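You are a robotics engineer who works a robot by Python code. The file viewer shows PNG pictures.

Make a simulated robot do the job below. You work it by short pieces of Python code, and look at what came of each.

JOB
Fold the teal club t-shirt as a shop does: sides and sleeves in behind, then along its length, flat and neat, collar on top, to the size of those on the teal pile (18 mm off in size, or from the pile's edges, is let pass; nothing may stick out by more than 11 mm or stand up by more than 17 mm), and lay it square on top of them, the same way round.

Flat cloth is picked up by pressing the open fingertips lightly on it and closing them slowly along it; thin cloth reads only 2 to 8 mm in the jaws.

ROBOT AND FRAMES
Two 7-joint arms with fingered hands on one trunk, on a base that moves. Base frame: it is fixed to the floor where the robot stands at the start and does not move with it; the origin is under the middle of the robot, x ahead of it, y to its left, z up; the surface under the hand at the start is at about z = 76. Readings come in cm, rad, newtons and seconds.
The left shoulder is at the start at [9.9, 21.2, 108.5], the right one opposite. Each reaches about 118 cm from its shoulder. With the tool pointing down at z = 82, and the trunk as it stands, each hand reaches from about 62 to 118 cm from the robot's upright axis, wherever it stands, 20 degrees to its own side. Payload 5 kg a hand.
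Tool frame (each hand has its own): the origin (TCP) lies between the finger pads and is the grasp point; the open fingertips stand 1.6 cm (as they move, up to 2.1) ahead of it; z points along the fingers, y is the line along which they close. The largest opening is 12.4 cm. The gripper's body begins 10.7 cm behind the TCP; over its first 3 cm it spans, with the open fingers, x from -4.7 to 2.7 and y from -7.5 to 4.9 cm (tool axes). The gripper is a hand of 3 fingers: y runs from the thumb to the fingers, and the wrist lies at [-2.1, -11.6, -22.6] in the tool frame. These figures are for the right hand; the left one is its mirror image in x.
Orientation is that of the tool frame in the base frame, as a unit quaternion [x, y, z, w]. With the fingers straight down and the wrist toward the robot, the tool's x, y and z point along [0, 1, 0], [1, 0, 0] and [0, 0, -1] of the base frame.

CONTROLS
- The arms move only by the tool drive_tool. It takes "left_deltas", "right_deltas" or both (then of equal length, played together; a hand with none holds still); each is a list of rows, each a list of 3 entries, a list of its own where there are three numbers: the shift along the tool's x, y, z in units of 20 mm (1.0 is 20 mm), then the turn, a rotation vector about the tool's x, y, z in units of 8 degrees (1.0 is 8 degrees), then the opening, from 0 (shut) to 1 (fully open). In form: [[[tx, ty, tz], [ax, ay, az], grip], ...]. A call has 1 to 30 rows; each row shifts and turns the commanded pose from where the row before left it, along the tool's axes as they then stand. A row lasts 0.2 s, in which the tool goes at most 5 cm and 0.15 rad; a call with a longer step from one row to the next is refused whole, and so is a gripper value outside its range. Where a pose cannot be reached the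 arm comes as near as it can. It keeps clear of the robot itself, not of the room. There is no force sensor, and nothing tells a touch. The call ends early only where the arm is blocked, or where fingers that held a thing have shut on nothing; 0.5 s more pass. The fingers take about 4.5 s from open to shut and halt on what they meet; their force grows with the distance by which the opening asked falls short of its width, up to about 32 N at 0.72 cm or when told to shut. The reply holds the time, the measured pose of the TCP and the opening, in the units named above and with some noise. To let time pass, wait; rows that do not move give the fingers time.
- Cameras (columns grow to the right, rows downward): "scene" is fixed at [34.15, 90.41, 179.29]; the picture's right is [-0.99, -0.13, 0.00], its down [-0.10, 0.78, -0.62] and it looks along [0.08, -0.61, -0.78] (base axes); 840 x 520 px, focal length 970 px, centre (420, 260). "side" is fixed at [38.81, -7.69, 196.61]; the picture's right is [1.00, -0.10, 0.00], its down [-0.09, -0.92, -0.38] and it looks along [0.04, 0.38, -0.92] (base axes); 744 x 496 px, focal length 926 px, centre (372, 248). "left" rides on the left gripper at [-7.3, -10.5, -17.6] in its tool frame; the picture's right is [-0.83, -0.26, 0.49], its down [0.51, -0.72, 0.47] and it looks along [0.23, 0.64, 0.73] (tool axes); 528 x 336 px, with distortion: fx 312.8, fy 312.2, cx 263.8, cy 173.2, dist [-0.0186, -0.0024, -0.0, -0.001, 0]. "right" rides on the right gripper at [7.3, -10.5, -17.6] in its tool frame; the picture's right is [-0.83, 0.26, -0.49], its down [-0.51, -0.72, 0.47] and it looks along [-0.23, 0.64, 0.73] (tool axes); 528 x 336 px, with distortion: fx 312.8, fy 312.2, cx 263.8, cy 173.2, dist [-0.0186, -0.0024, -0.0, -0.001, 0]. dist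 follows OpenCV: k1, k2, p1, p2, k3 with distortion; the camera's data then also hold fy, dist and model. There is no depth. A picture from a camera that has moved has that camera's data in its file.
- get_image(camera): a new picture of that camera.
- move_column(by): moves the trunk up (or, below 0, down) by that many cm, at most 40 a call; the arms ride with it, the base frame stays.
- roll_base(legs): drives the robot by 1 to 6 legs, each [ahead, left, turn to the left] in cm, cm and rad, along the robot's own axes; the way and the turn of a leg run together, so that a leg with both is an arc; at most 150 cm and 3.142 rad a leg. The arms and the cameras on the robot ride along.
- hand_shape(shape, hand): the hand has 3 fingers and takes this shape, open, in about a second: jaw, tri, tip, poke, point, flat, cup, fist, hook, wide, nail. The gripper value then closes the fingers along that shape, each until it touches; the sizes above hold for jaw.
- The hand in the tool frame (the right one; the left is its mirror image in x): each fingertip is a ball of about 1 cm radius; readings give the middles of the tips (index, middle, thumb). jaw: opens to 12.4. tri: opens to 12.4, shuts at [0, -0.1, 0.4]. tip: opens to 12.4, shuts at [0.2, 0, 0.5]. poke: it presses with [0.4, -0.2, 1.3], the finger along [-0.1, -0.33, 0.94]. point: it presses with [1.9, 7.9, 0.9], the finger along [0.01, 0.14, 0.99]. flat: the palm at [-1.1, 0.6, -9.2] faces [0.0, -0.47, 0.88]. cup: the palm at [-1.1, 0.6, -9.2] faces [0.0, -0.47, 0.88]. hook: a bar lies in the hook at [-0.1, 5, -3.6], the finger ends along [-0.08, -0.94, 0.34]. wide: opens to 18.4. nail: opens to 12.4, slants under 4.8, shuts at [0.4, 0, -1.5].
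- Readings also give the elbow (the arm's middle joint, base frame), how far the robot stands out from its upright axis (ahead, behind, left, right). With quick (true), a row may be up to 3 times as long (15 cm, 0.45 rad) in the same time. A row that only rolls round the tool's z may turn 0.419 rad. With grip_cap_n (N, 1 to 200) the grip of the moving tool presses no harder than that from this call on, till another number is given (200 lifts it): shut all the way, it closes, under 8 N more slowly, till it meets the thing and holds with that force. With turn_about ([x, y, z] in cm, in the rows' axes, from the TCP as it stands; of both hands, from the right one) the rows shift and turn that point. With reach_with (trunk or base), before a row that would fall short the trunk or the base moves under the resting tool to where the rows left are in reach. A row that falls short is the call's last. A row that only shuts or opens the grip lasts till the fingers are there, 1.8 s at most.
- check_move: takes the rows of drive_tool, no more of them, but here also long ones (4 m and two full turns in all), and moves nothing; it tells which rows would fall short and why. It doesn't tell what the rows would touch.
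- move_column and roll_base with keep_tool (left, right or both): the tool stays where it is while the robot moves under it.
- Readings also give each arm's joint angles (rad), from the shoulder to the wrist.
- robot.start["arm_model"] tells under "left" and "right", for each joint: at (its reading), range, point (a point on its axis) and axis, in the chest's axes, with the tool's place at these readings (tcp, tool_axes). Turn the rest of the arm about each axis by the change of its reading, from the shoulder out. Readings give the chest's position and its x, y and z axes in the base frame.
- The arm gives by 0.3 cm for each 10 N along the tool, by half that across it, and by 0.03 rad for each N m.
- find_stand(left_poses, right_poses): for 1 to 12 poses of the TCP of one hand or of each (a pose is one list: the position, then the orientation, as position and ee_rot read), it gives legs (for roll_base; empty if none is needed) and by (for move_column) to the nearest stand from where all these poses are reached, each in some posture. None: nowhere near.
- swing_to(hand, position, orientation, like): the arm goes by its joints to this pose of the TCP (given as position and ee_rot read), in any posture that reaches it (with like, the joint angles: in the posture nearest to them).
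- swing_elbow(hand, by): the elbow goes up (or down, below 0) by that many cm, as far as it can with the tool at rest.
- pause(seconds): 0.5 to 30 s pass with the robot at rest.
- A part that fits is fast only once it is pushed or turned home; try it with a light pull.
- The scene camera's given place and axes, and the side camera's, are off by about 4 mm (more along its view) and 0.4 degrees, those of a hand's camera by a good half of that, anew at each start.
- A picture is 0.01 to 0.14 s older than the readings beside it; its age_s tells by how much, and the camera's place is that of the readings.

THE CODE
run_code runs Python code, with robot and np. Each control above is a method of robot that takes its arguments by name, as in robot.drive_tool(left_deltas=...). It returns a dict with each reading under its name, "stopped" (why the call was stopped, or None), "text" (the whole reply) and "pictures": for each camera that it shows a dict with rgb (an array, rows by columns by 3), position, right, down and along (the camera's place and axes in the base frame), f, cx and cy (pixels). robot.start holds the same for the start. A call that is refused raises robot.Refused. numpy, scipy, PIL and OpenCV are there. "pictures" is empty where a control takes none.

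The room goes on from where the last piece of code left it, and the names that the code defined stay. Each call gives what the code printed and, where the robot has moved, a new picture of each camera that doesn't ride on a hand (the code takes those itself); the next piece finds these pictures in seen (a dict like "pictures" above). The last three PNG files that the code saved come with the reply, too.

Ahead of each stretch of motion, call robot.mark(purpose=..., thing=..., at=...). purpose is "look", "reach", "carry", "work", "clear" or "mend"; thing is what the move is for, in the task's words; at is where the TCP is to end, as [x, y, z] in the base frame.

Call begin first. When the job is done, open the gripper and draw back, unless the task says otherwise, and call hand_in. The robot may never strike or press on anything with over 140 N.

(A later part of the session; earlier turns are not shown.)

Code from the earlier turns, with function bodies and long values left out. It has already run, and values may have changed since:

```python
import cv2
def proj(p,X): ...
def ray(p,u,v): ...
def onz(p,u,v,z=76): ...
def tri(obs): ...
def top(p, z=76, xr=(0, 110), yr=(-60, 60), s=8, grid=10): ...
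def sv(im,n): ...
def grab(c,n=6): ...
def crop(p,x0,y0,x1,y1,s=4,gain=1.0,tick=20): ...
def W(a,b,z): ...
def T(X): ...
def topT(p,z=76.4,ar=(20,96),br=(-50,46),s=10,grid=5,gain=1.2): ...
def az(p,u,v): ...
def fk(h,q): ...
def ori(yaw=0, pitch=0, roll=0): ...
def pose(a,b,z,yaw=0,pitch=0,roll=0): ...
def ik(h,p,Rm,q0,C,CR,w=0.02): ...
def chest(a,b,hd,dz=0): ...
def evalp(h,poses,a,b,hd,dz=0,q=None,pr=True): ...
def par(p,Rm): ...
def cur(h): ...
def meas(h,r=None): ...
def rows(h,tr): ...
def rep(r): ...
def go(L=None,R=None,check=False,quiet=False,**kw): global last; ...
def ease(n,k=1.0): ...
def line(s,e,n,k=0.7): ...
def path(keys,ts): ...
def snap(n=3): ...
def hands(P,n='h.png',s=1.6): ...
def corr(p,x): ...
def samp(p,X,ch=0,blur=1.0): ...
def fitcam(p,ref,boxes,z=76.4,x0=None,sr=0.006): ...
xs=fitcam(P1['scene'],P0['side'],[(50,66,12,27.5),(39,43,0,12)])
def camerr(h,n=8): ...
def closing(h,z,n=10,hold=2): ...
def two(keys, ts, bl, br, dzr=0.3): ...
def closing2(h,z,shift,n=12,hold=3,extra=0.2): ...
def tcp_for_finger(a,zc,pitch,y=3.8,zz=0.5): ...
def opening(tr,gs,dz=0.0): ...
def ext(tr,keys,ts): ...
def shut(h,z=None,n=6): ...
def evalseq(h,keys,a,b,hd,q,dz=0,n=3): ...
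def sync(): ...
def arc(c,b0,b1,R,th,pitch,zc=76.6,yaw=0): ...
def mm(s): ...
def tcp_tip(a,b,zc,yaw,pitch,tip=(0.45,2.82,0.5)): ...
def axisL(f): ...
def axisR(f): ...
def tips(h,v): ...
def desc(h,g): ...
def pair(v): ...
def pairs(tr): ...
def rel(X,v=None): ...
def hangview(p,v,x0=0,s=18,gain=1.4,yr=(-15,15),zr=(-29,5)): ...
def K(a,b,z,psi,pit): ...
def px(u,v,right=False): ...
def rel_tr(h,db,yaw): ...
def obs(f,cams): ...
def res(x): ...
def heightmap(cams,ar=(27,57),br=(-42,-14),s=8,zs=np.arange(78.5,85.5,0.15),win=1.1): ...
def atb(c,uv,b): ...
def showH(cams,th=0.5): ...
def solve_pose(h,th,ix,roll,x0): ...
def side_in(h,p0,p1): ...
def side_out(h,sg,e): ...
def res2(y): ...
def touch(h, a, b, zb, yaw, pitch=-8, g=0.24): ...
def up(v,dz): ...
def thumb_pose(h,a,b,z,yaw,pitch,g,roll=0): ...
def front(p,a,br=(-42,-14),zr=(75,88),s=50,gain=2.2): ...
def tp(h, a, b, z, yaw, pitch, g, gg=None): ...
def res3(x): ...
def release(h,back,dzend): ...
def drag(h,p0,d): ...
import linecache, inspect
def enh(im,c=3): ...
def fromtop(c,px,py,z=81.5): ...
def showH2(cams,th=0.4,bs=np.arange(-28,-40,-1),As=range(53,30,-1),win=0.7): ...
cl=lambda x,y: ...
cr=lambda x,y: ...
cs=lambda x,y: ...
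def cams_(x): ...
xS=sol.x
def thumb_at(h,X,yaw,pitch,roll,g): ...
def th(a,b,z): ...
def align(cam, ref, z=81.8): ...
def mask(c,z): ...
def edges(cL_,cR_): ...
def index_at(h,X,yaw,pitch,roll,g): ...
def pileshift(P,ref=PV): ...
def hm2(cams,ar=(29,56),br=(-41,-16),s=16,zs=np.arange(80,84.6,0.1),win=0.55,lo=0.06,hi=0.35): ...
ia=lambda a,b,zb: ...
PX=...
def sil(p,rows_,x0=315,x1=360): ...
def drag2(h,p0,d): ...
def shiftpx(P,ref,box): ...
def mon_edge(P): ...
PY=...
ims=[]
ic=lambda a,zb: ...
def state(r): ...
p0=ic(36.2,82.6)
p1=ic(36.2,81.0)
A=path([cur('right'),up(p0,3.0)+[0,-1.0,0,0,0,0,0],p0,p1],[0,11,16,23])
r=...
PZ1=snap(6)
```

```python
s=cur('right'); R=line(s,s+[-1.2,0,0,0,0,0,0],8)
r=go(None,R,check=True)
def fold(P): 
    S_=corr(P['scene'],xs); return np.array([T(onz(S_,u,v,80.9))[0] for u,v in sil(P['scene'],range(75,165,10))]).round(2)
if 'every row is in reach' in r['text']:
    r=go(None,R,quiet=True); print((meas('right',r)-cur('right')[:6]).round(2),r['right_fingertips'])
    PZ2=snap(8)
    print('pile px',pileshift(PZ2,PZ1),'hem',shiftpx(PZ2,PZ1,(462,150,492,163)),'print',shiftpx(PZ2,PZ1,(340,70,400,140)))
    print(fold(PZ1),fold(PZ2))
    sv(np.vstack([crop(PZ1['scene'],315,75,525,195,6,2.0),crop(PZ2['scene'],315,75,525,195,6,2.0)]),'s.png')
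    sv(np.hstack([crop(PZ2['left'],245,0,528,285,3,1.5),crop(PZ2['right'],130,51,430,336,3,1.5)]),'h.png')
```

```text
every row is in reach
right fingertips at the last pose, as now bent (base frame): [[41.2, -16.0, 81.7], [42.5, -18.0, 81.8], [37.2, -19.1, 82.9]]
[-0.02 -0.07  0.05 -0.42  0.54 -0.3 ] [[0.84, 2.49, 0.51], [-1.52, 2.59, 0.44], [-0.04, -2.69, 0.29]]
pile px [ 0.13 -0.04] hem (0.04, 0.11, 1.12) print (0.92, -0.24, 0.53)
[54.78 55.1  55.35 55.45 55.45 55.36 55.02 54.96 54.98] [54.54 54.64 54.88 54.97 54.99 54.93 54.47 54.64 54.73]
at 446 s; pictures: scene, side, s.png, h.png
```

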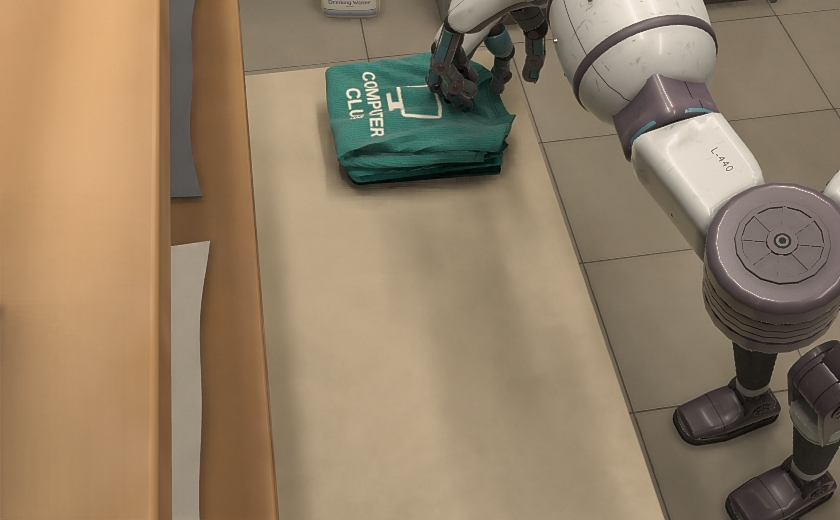

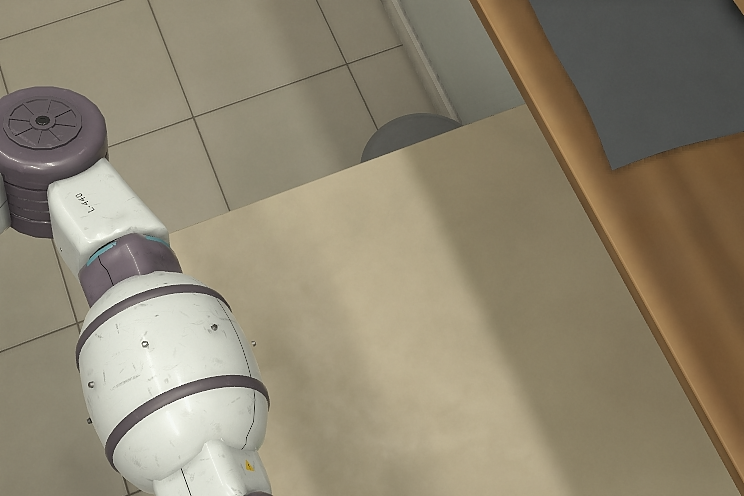

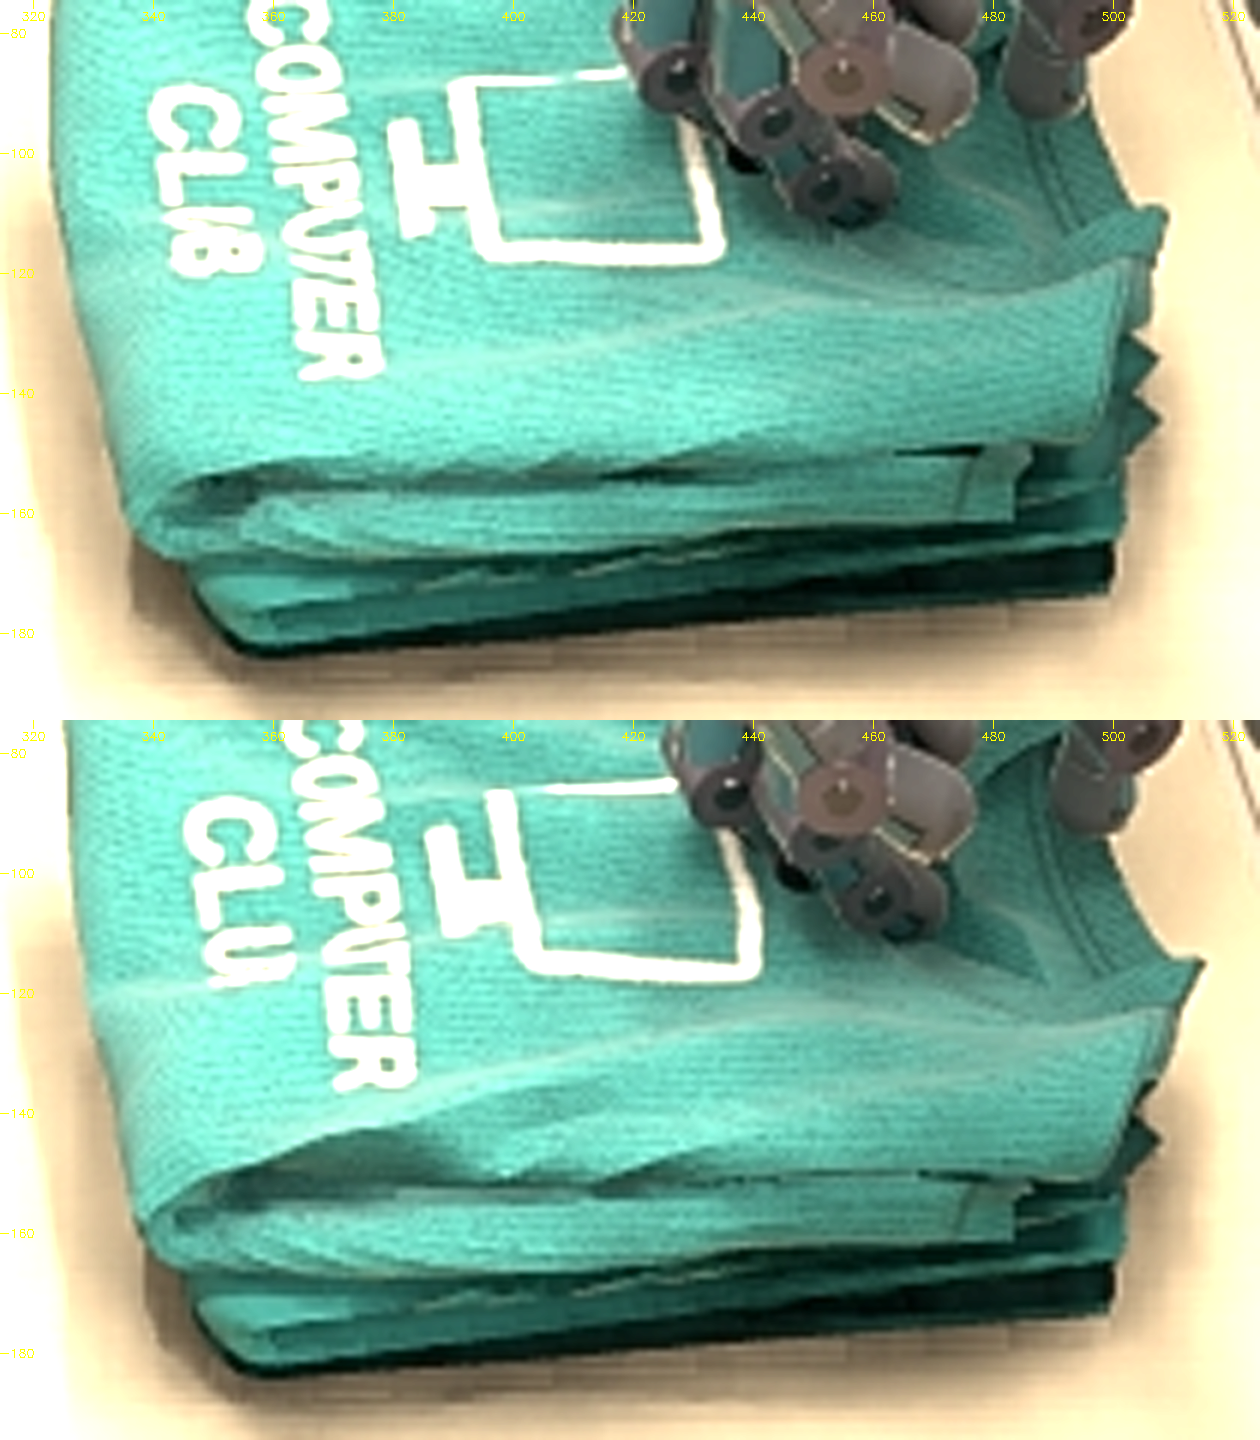

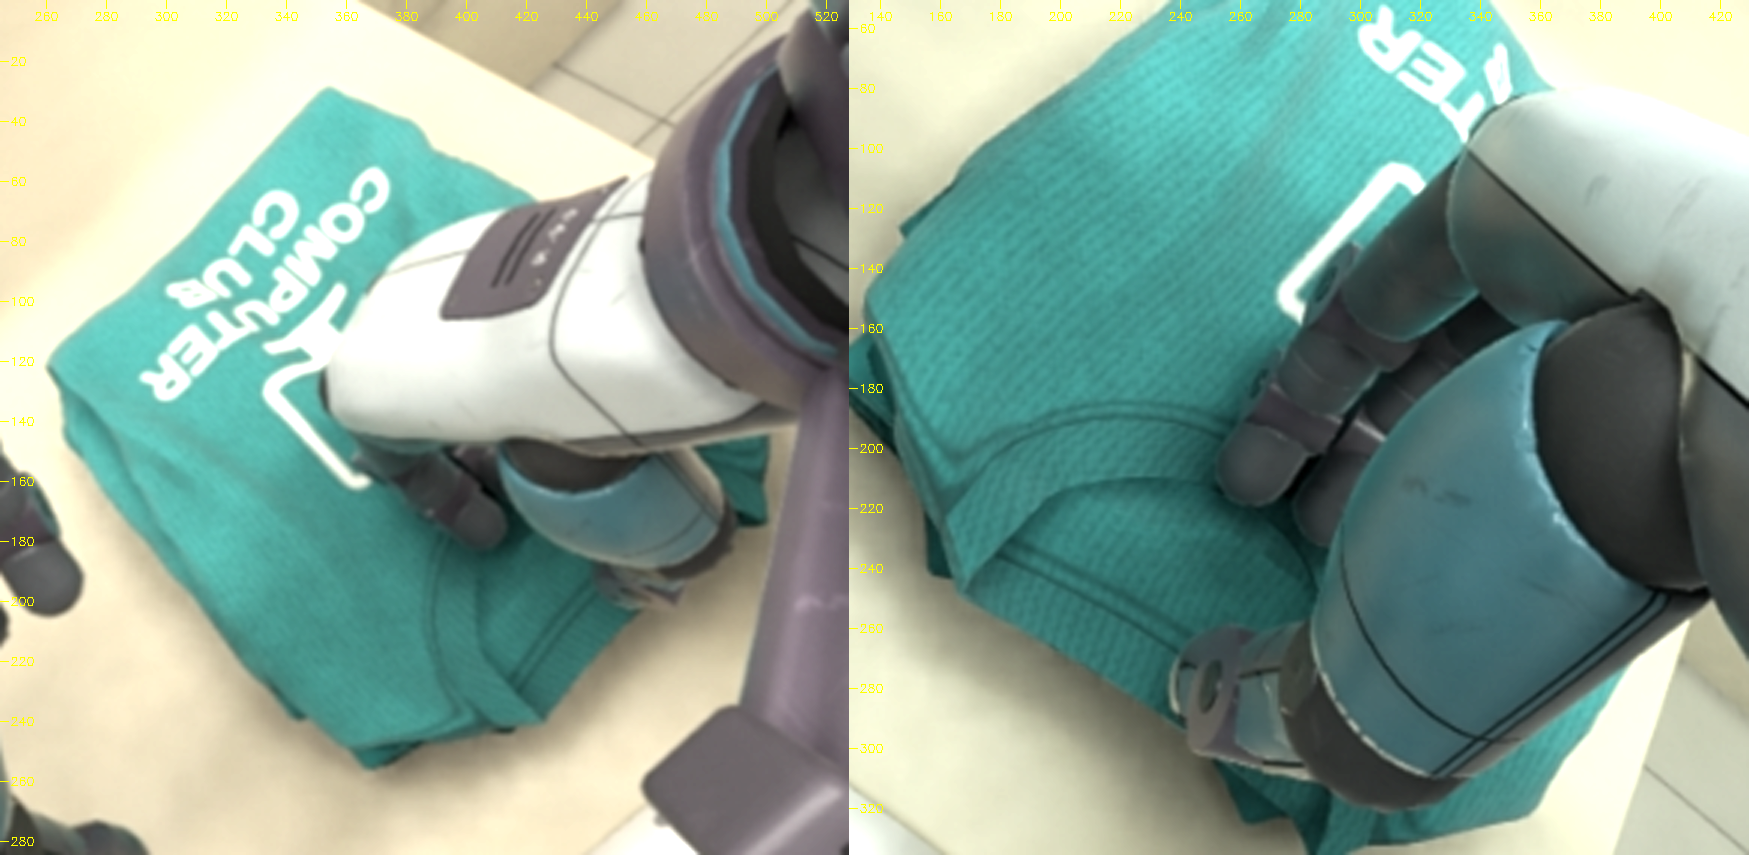

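```python
s=cur('right'); b1=s+[1.2,0,0.15,0,0,0,0]
A=line(s,b1,7)
L0=touch('left',50.0,-22.6,81.25+0.25,-20,-5); R0=touch('right',50.0,-34.2,81.25+0.25,21,-5)
print(np.round(tips('left',L0),1),np.round(tips('right',R0),1))
R=path([b1,up(b1,1.8),up(b1,5.0)+[2,-1.5,0,2,1,0,0],up(R0,4)+[-0.7,0,0,0,0,0,0],R0],[0,4,8,18,24])
sl=cur('left')
L=path([sl,sl+[1.5,0,-0.6,-0.5,0.5,0,-0.02],sl+[4.5,-1,-2.5,-2,2,0,-0.07],up(L0,4)+[-0.7,0,0,0,0,0,0],L0],[0,4,8,18,24])
r=go(None,A,check=True)
if 'every row is in reach' in r['text']:
    r=go(None,A,quiet=True)
    PZ3=snap(4); print(fold(PZ3))
    r=go(L,R,check=True)
    if 'every row is in reach' in r['text']:
        robot.mark(purpose='mend',thing="teal club t-shirt, bring it to the pile's length",at=list(W(*R0[:3])))
        r=go(L,R,quiet=True)
        PZ4=snap(4)
        d=np.array([1.7,0,0,0,0,0,0])
        r=go(line(L0,L0+d,9),line(R0,R0+d,9))
        PZ5=snap(6); hands(PZ5)
        print('monitor cm',((mon_edge(PX)-mon_edge(PZ4))/6.55).round(2))
        sv(np.vstack([crop(P_['scene'],310,60,520,195,4,1.9) for P_ in (PZ3,PZ4,PZ5)]),'s.png')
```

```text
[[ 48.5 -23.   82.6]
 [ 49.3 -20.7  82.6]
 [ 44.1 -20.5  83. ]] [[ 48.9 -33.7  82.9]
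 [ 49.8 -36.   82.9]
 [ 44.5 -36.2  83.3]]
every row is in reach
right fingertips at the last pose, as now bent (base frame): [[42.4, -15.6, 81.8], [43.6, -17.7, 81.9], [38.3, -18.7, 83.1]]
[54.64 54.81 55.06 55.14 55.13 55.04 54.61 54.72 54.86]
every row is in reach
left fingertips at the last pose, as now bent (base frame): [[54.3, -8.2, 82.6], [54.6, -5.8, 82.6], [46.8, -7.0, 83.5]]
right fingertips at the last pose, as now bent (base frame): [[56.6, -18.2, 82.9], [58.1, -20.2, 82.9], [52.9, -22.1, 83.6]]
t 456.3 stopped None
left cmd [ 48.22 -21.38  83.3  -20.    -5.     0.     0.24] 
   meas [ 48.21 -21.45  83.43 -19.94  -5.11   0.1 ] w 3.11 tips [[-0.91, 2.41, 0.47], [1.57, 2.42, 0.52], [-0.02, -2.62, 0.37]] 
   q [1.492, -0.028, -1.546, 1.388, 0.684, -1.183, 0.965] elb [ 22.  24. 110.]
right cmd [ 48.64 -35.33  83.6   21.    -5.    -0.     0.24] 
   meas [ 48.52 -35.41  83.53  20.63  -5.18  -0.13] w 3.0 tips [[0.79, 2.57, 0.49], [-1.6, 2.47, 0.55], [0.0, -2.63, 0.33]] 
   q [1.033, 1.351, -1.052, 1.84, 1.044, -0.757, 0.464] elb [  6. -65. 121.]
monitor cm [ 0.13 -0.12  0.13]
at 457 s; pictures: scene, side, h.png, s.png
```

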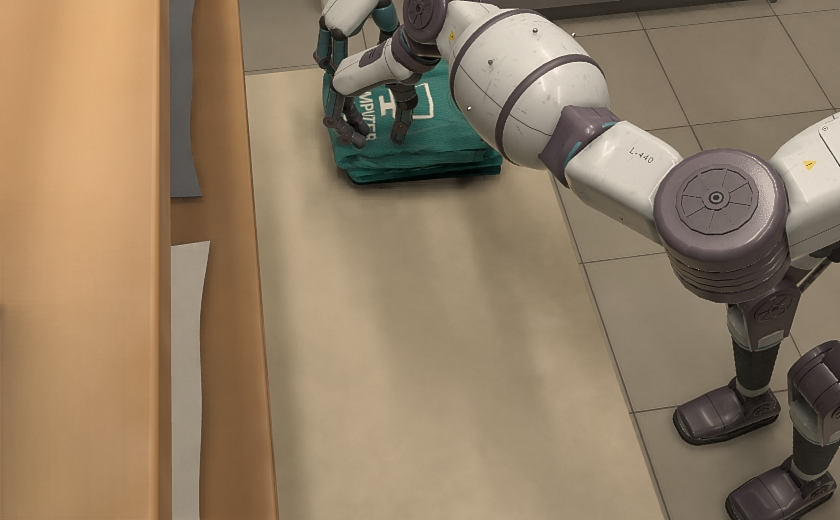

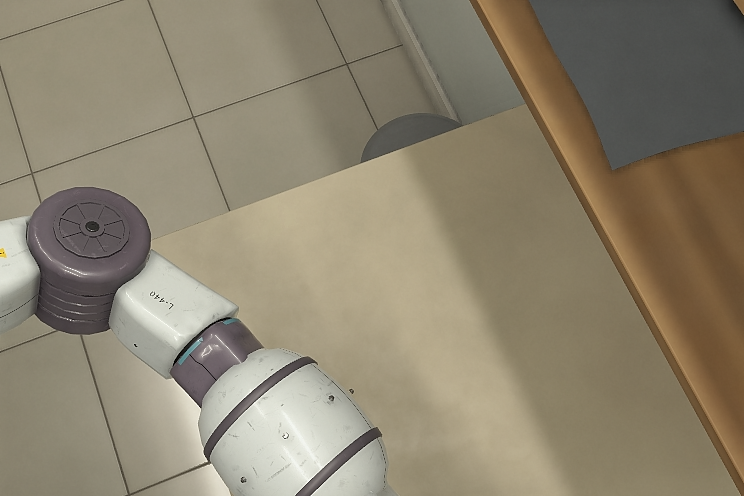

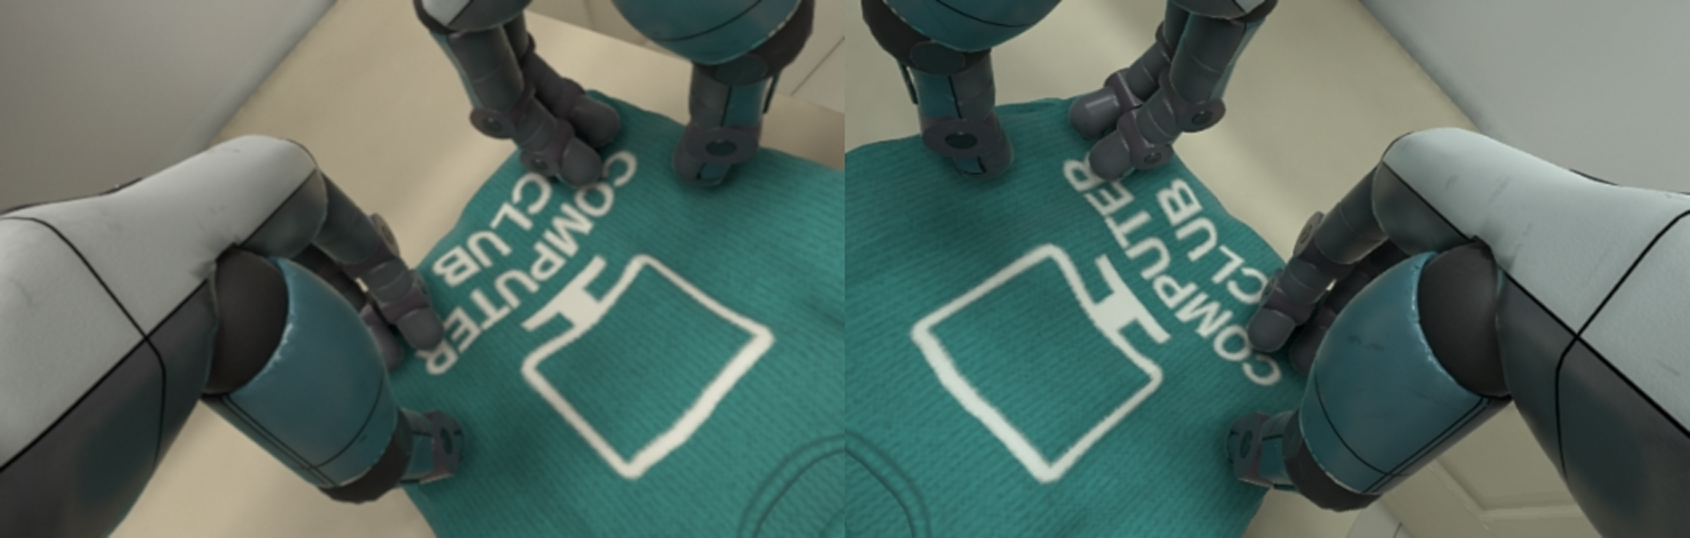

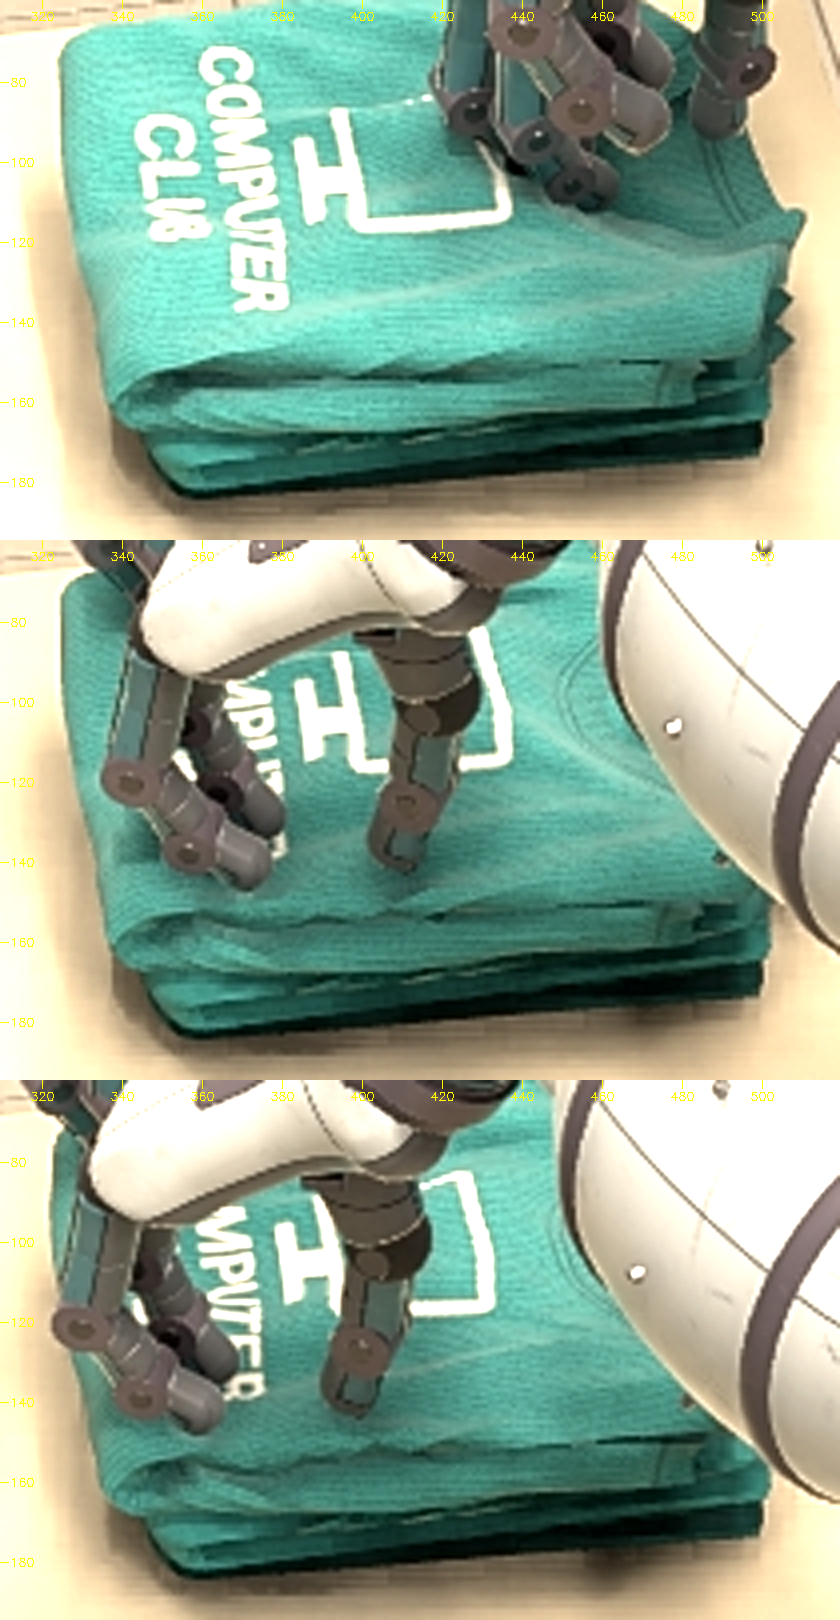

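```python
def mon2(P):
    g=P['scene']['rgb'].astype(float)[...,0]; row=g[109:113,400:445].mean(0); i=np.where(row>0.5*(row.max()+np.median(row)))[0]
    return round((438.3-(400+i.max()+0.5))/6.55,2)
print([mon2(P_) for P_ in (PX,PY,PZ4,PZ5)])
def step(h,d,dz,n):
    s=cur(h); return path([s,s+[0.15*d,0,dz*0.85,0,0,0,0],s+[d,0,dz,0,0,0,0]],[0,3,n])
L=step('left',2.1,-0.33,13); R=step('right',2.1,-0.33,13)
r=go(L,R,check=True)
if 'every row is in reach' in r['text']:
    r=go(L,R)
    PZ6=snap(6); hands(PZ6); print(mon2(PZ6),'hem',shiftpx(PZ6,PZ5,(462,152,490,163)),'pile',pileshift(PZ6,PZ5))
    sv(np.vstack([crop(P_['scene'],300,60,520,195,5,1.9) for P_ in (PZ5,PZ6)]),'s.png')
```

```text
[np.float64(0.12), np.float64(0.73), np.float64(0.12), np.float64(0.89)]
every row is in reach
left fingertips at the last pose, as now bent (base frame): [[56.7, -7.1, 82.4], [56.9, -4.6, 82.4], [51.8, -5.9, 82.9]]
right fingertips at the last pose, as now bent (base frame): [[60.2, -17.2, 82.6], [61.6, -19.1, 82.6], [56.6, -21.0, 83.2]]
t 463.8 stopped None
left cmd [ 50.32 -21.38  82.97 -20.    -5.     0.     0.24] 
   meas [ 50.28 -21.44  83.13 -19.95  -5.11  -0.06] w 3.12 tips [[-0.89, 2.49, 0.48], [1.57, 2.42, 0.52], [-0.02, -2.62, 0.37]] 
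   q [1.504, -0.049, -1.545, 1.318, 0.709, -1.147, 0.93] elb [ 22.  23. 111.]
right cmd [ 50.74 -35.33  83.27  21.    -5.    -0.     0.24] 
   meas [ 50.65 -35.42  83.27  20.67  -5.23  -0.28] w 2.99 tips [[0.85, 2.37, 0.58], [-1.6, 2.47, 0.55], [0.0, -2.63, 0.33]] 
   q [1.051, 1.311, -1.044, 1.782, 1.07, -0.771, 0.415] elb [  7. -64. 120.]
2.87 hem (-0.12, -0.03, 0.93) pile [-0.86  0.12]
at 465 s; pictures: scene, side, h.png, s.png
```

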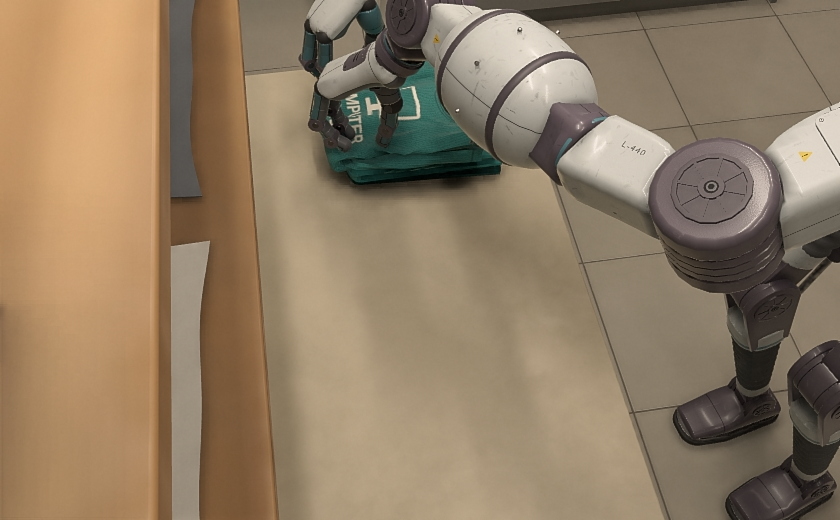

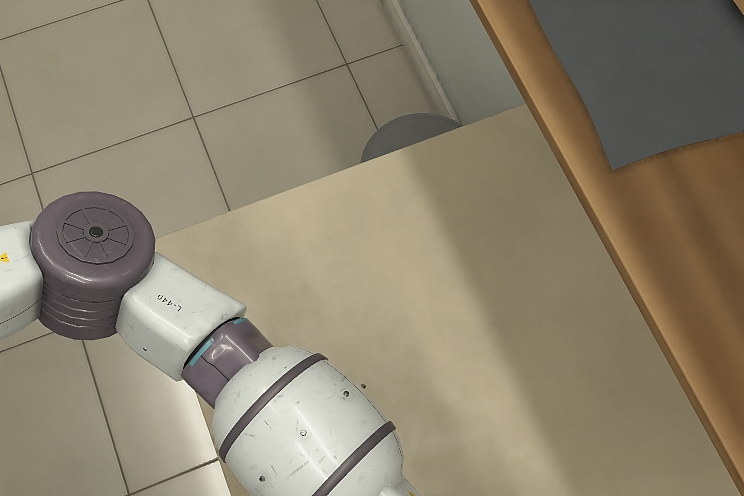

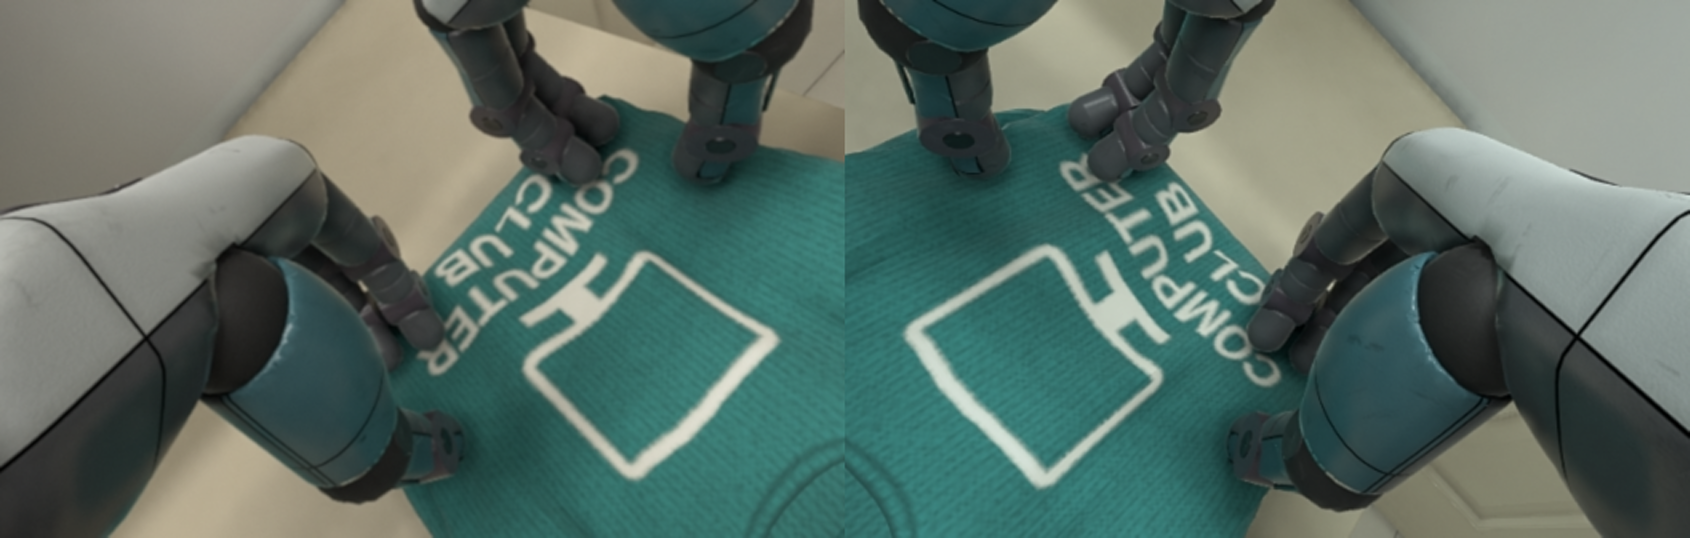

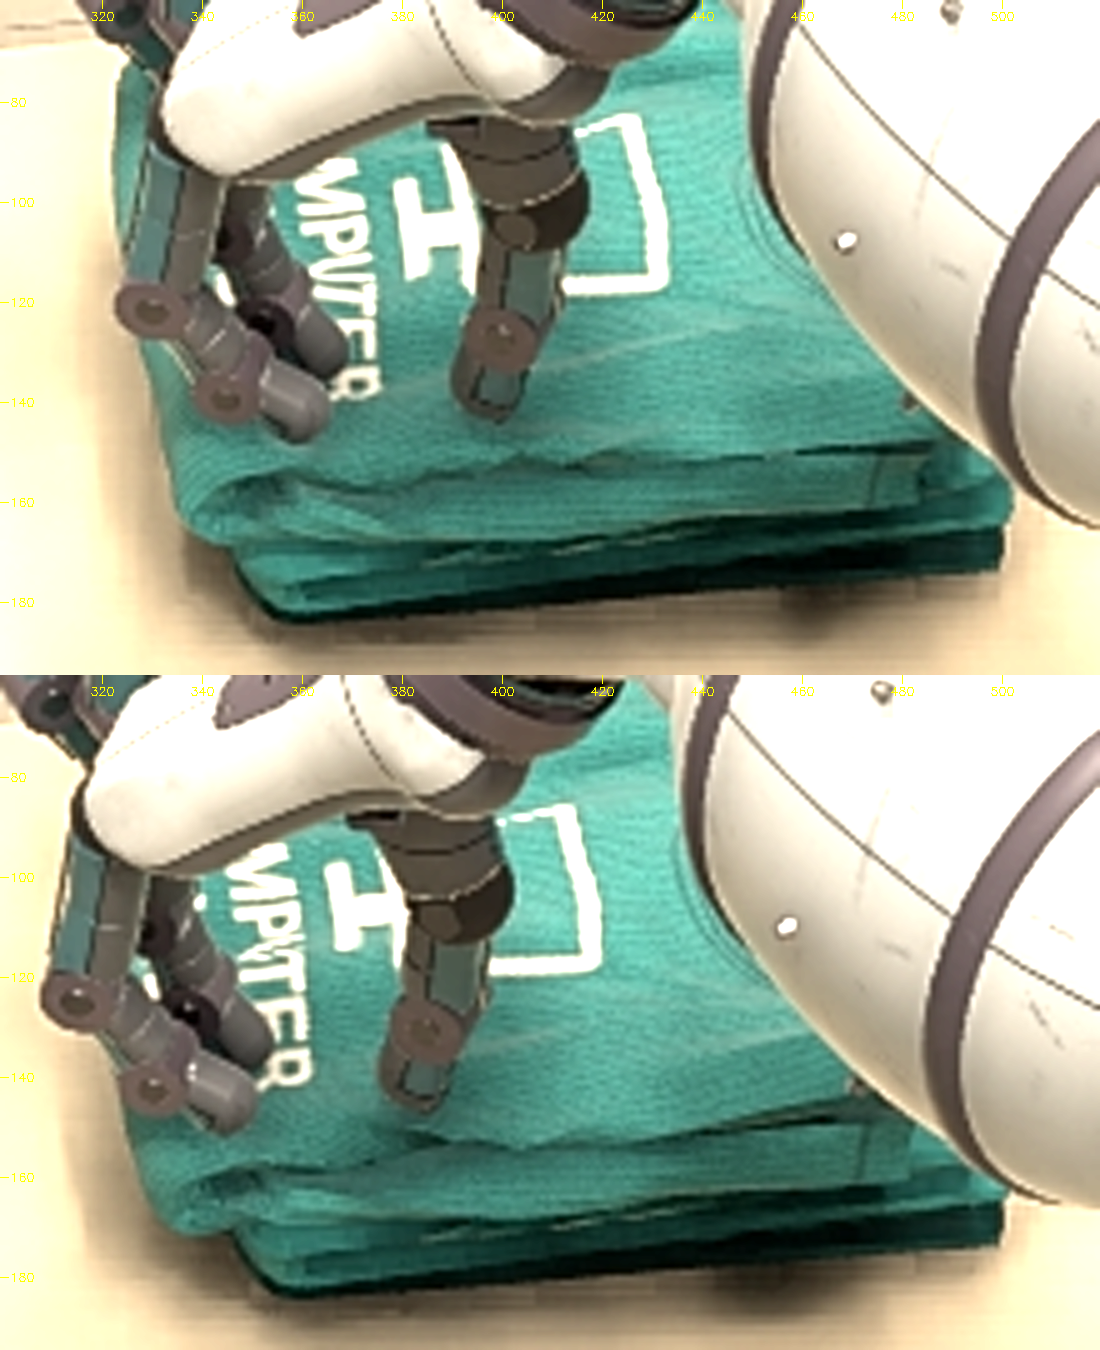

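```python
d=np.array([0.9,0,0,0,0,0,0])
sl=cur('left')+d; sr=cur('right')+d
L0_=line(cur('left'),sl,6); R0_=line(cur('right'),sr,6)
L=path([sl,up(sl,1.8),up(sl,5.5)+[-1,0.5,0,0,0,0,0],[33.5,-14,98,-14,-12,0,0.25]],[0,4,8,20])
R=path([sr,up(sr,1.8),up(sr,5.5)+[-1,-0.5,0,0,0,0,0],[35.5,-41.5,98,12,-14,0,0.25]],[0,4,8,20])
r=go(np.vstack([L0_,L]),np.vstack([R0_,R]),check=True)
if 'every row is in reach' in r['text']:
    r=go(L0_,R0_,quiet=True)
    robot.mark(purpose='reach',thing='teal club t-shirt, its hem corners',at=list(W(*R[-1,:3])))
    r=go(L,R,quiet=True)
    Q1=snap(16); print('pile px',pileshift(Q1),'monitor',mon2(Q1))
    sv(crop(Q1['scene'],305,40,525,195,6,2.0),'c.png')
    cL=corr(Q1['left'],xS[:6]); cR=corr(Q1['right'],xS[6:])
    sv(np.hstack([topT(c,81.0,(24,60),(-43,-14),24,5,1.4) for c in (cL,cR)]),'t.png')
    sv(np.hstack([crop(Q1['left'],245,15,520,285,3,1.5),crop(Q1['right'],5,15,280,285,3,1.5)]),'h.png')
```

```text
every row is in reach
left fingertips at the last pose, as now bent (base frame): [[38.4, -4.7, 97.1], [38.4, -2.2, 97.1], [33.5, -4.0, 98.3]]
right fingertips at the last pose, as now bent (base frame): [[47.4, -27.8, 97.0], [48.6, -29.9, 96.9], [43.5, -30.8, 98.4]]
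pile px [-0.22  0.17] monitor 3.63
at 472 s; pictures: scene, side, c.png, t.png, h.png
```

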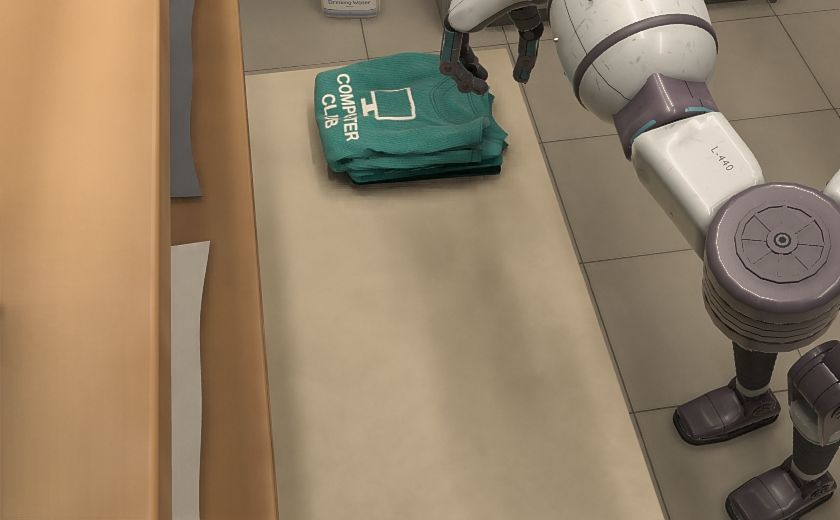

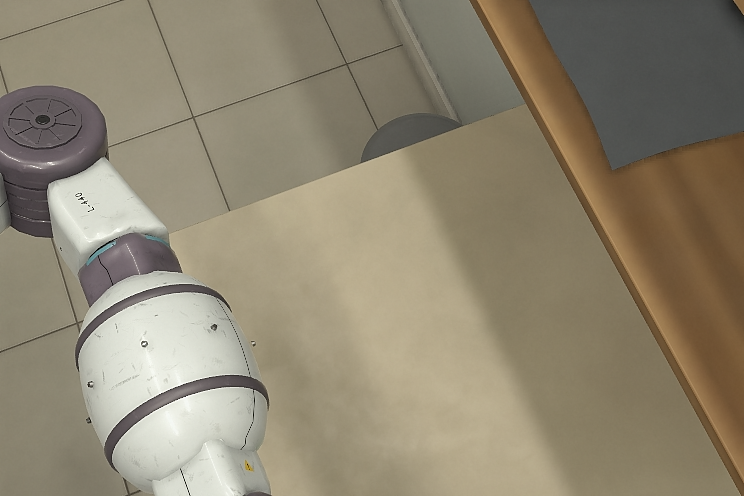

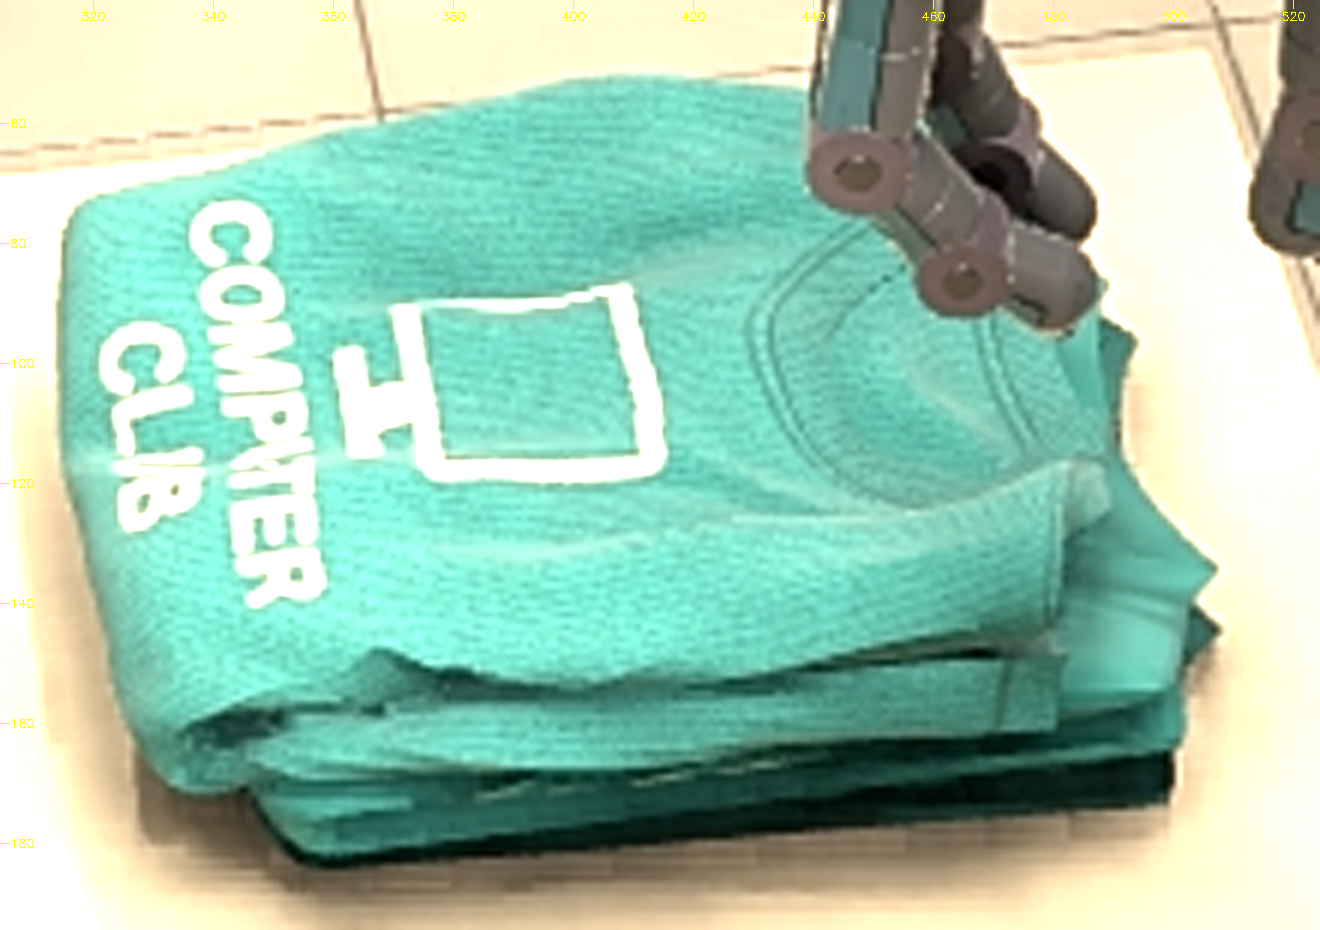

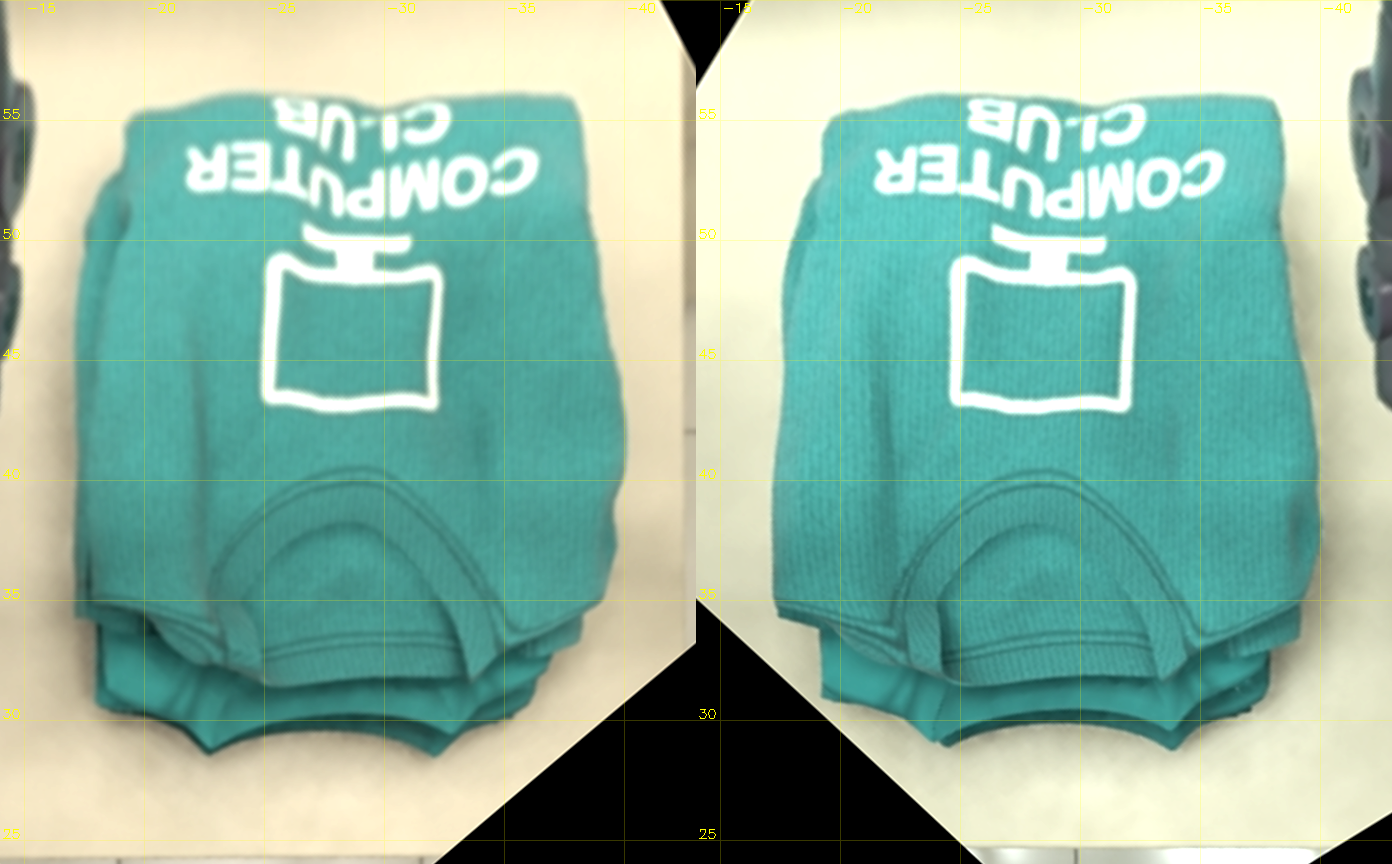

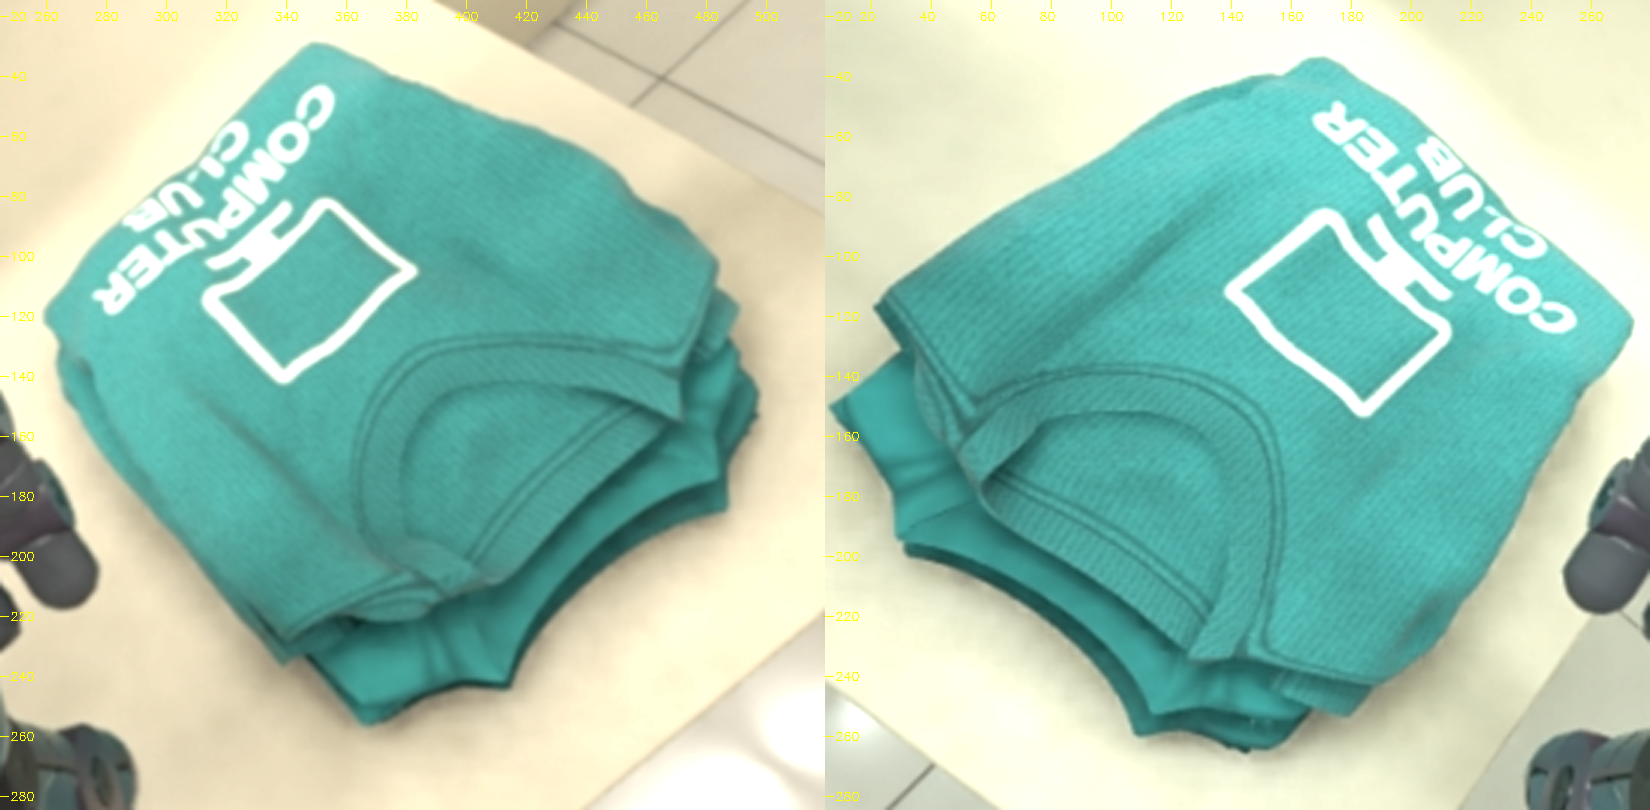

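```python
yl,yr,pt=-12,12,40
lA=tp('left',31.6,-19.2,81.5,yl,pt,0.34); rA=tp('right',31.0,-37.2,81.5,yr,pt,0.34)
print(lA.round(1),rA.round(1)); print(np.round(tips('left',lA),1),np.round(tips('right',rA),1))
L=path([cur('left'),[31.0,-17.5,91,yl-1,20,0,0.31],lA],[0,11,22]); R=path([cur('right'),[31.5,-38.8,91,yr,20,0,0.31],rA],[0,11,22])
r=go(L,R,check=True)
if 'every row is in reach' in r['text']:
    robot.mark(purpose='reach',thing='teal club t-shirt, its near corners with the hem',at=list(W(*rA[:3])))
    r=go(L,R)
    Q2=snap(10)
    sv(np.hstack([enh(crop(Q2['left'],200,70,500,336,3,1.6)),enh(crop(Q2['right'],30,70,330,336,3,1.6))]),'h.png')
    sv(crop(Q2['scene'],400,10,570,190,6,1.9),'s.png')
```

```text
[ 33.5 -19.6  84.2 -12.   40.    0.    0.3] [ 33.1 -36.6  84.5  12.   40.    0.    0.3]
[[ 36.  -21.   85.8]
 [ 36.5 -18.6  85.8]
 [ 31.5 -19.1  81.8]] [[ 35.6 -35.2  86.1]
 [ 36.1 -37.6  86.1]
 [ 31.1 -37.1  82.1]]
every row is in reach
left fingertips at the last pose, as now bent (base frame): [[40.1, -9.9, 85.5], [39.8, -7.4, 85.5], [36.0, -9.3, 82.3]]
right fingertips at the last pose, as now bent (base frame): [[43.7, -23.9, 85.6], [44.9, -25.9, 85.7], [40.6, -26.5, 82.5]]
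t 477.8 stopped None
left cmd [ 33.5  -19.57  84.23 -12.    40.    -0.     0.34] 
   meas [ 33.56 -19.68  84.27 -12.29  39.98   0.21] w 4.08 tips [[-0.84, 3.09, 0.52], [1.56, 3.04, 0.45], [0.02, -3.1, 0.31]] 
   q [1.377, 0.11, -1.96, 1.913, -0.454, -1.518, 1.744] elb [ 17.  30. 104.]
right cmd [ 33.12 -36.63  84.46  12.    40.     0.     0.34] 
   meas [ 33.14 -36.62  84.42  12.12  40.04  -0.4 ] w 4.04 tips [[0.86, 3.1, 0.52], [-1.63, 3.16, 0.54], [-0.02, -3.15, 0.43]] 
   q [1.461, 1.602, -2.183, 2.187, -1.131, -0.984, 2.403] elb [ -3. -68. 128.]
at 478 s; pictures: scene, side, h.png, s.png
```

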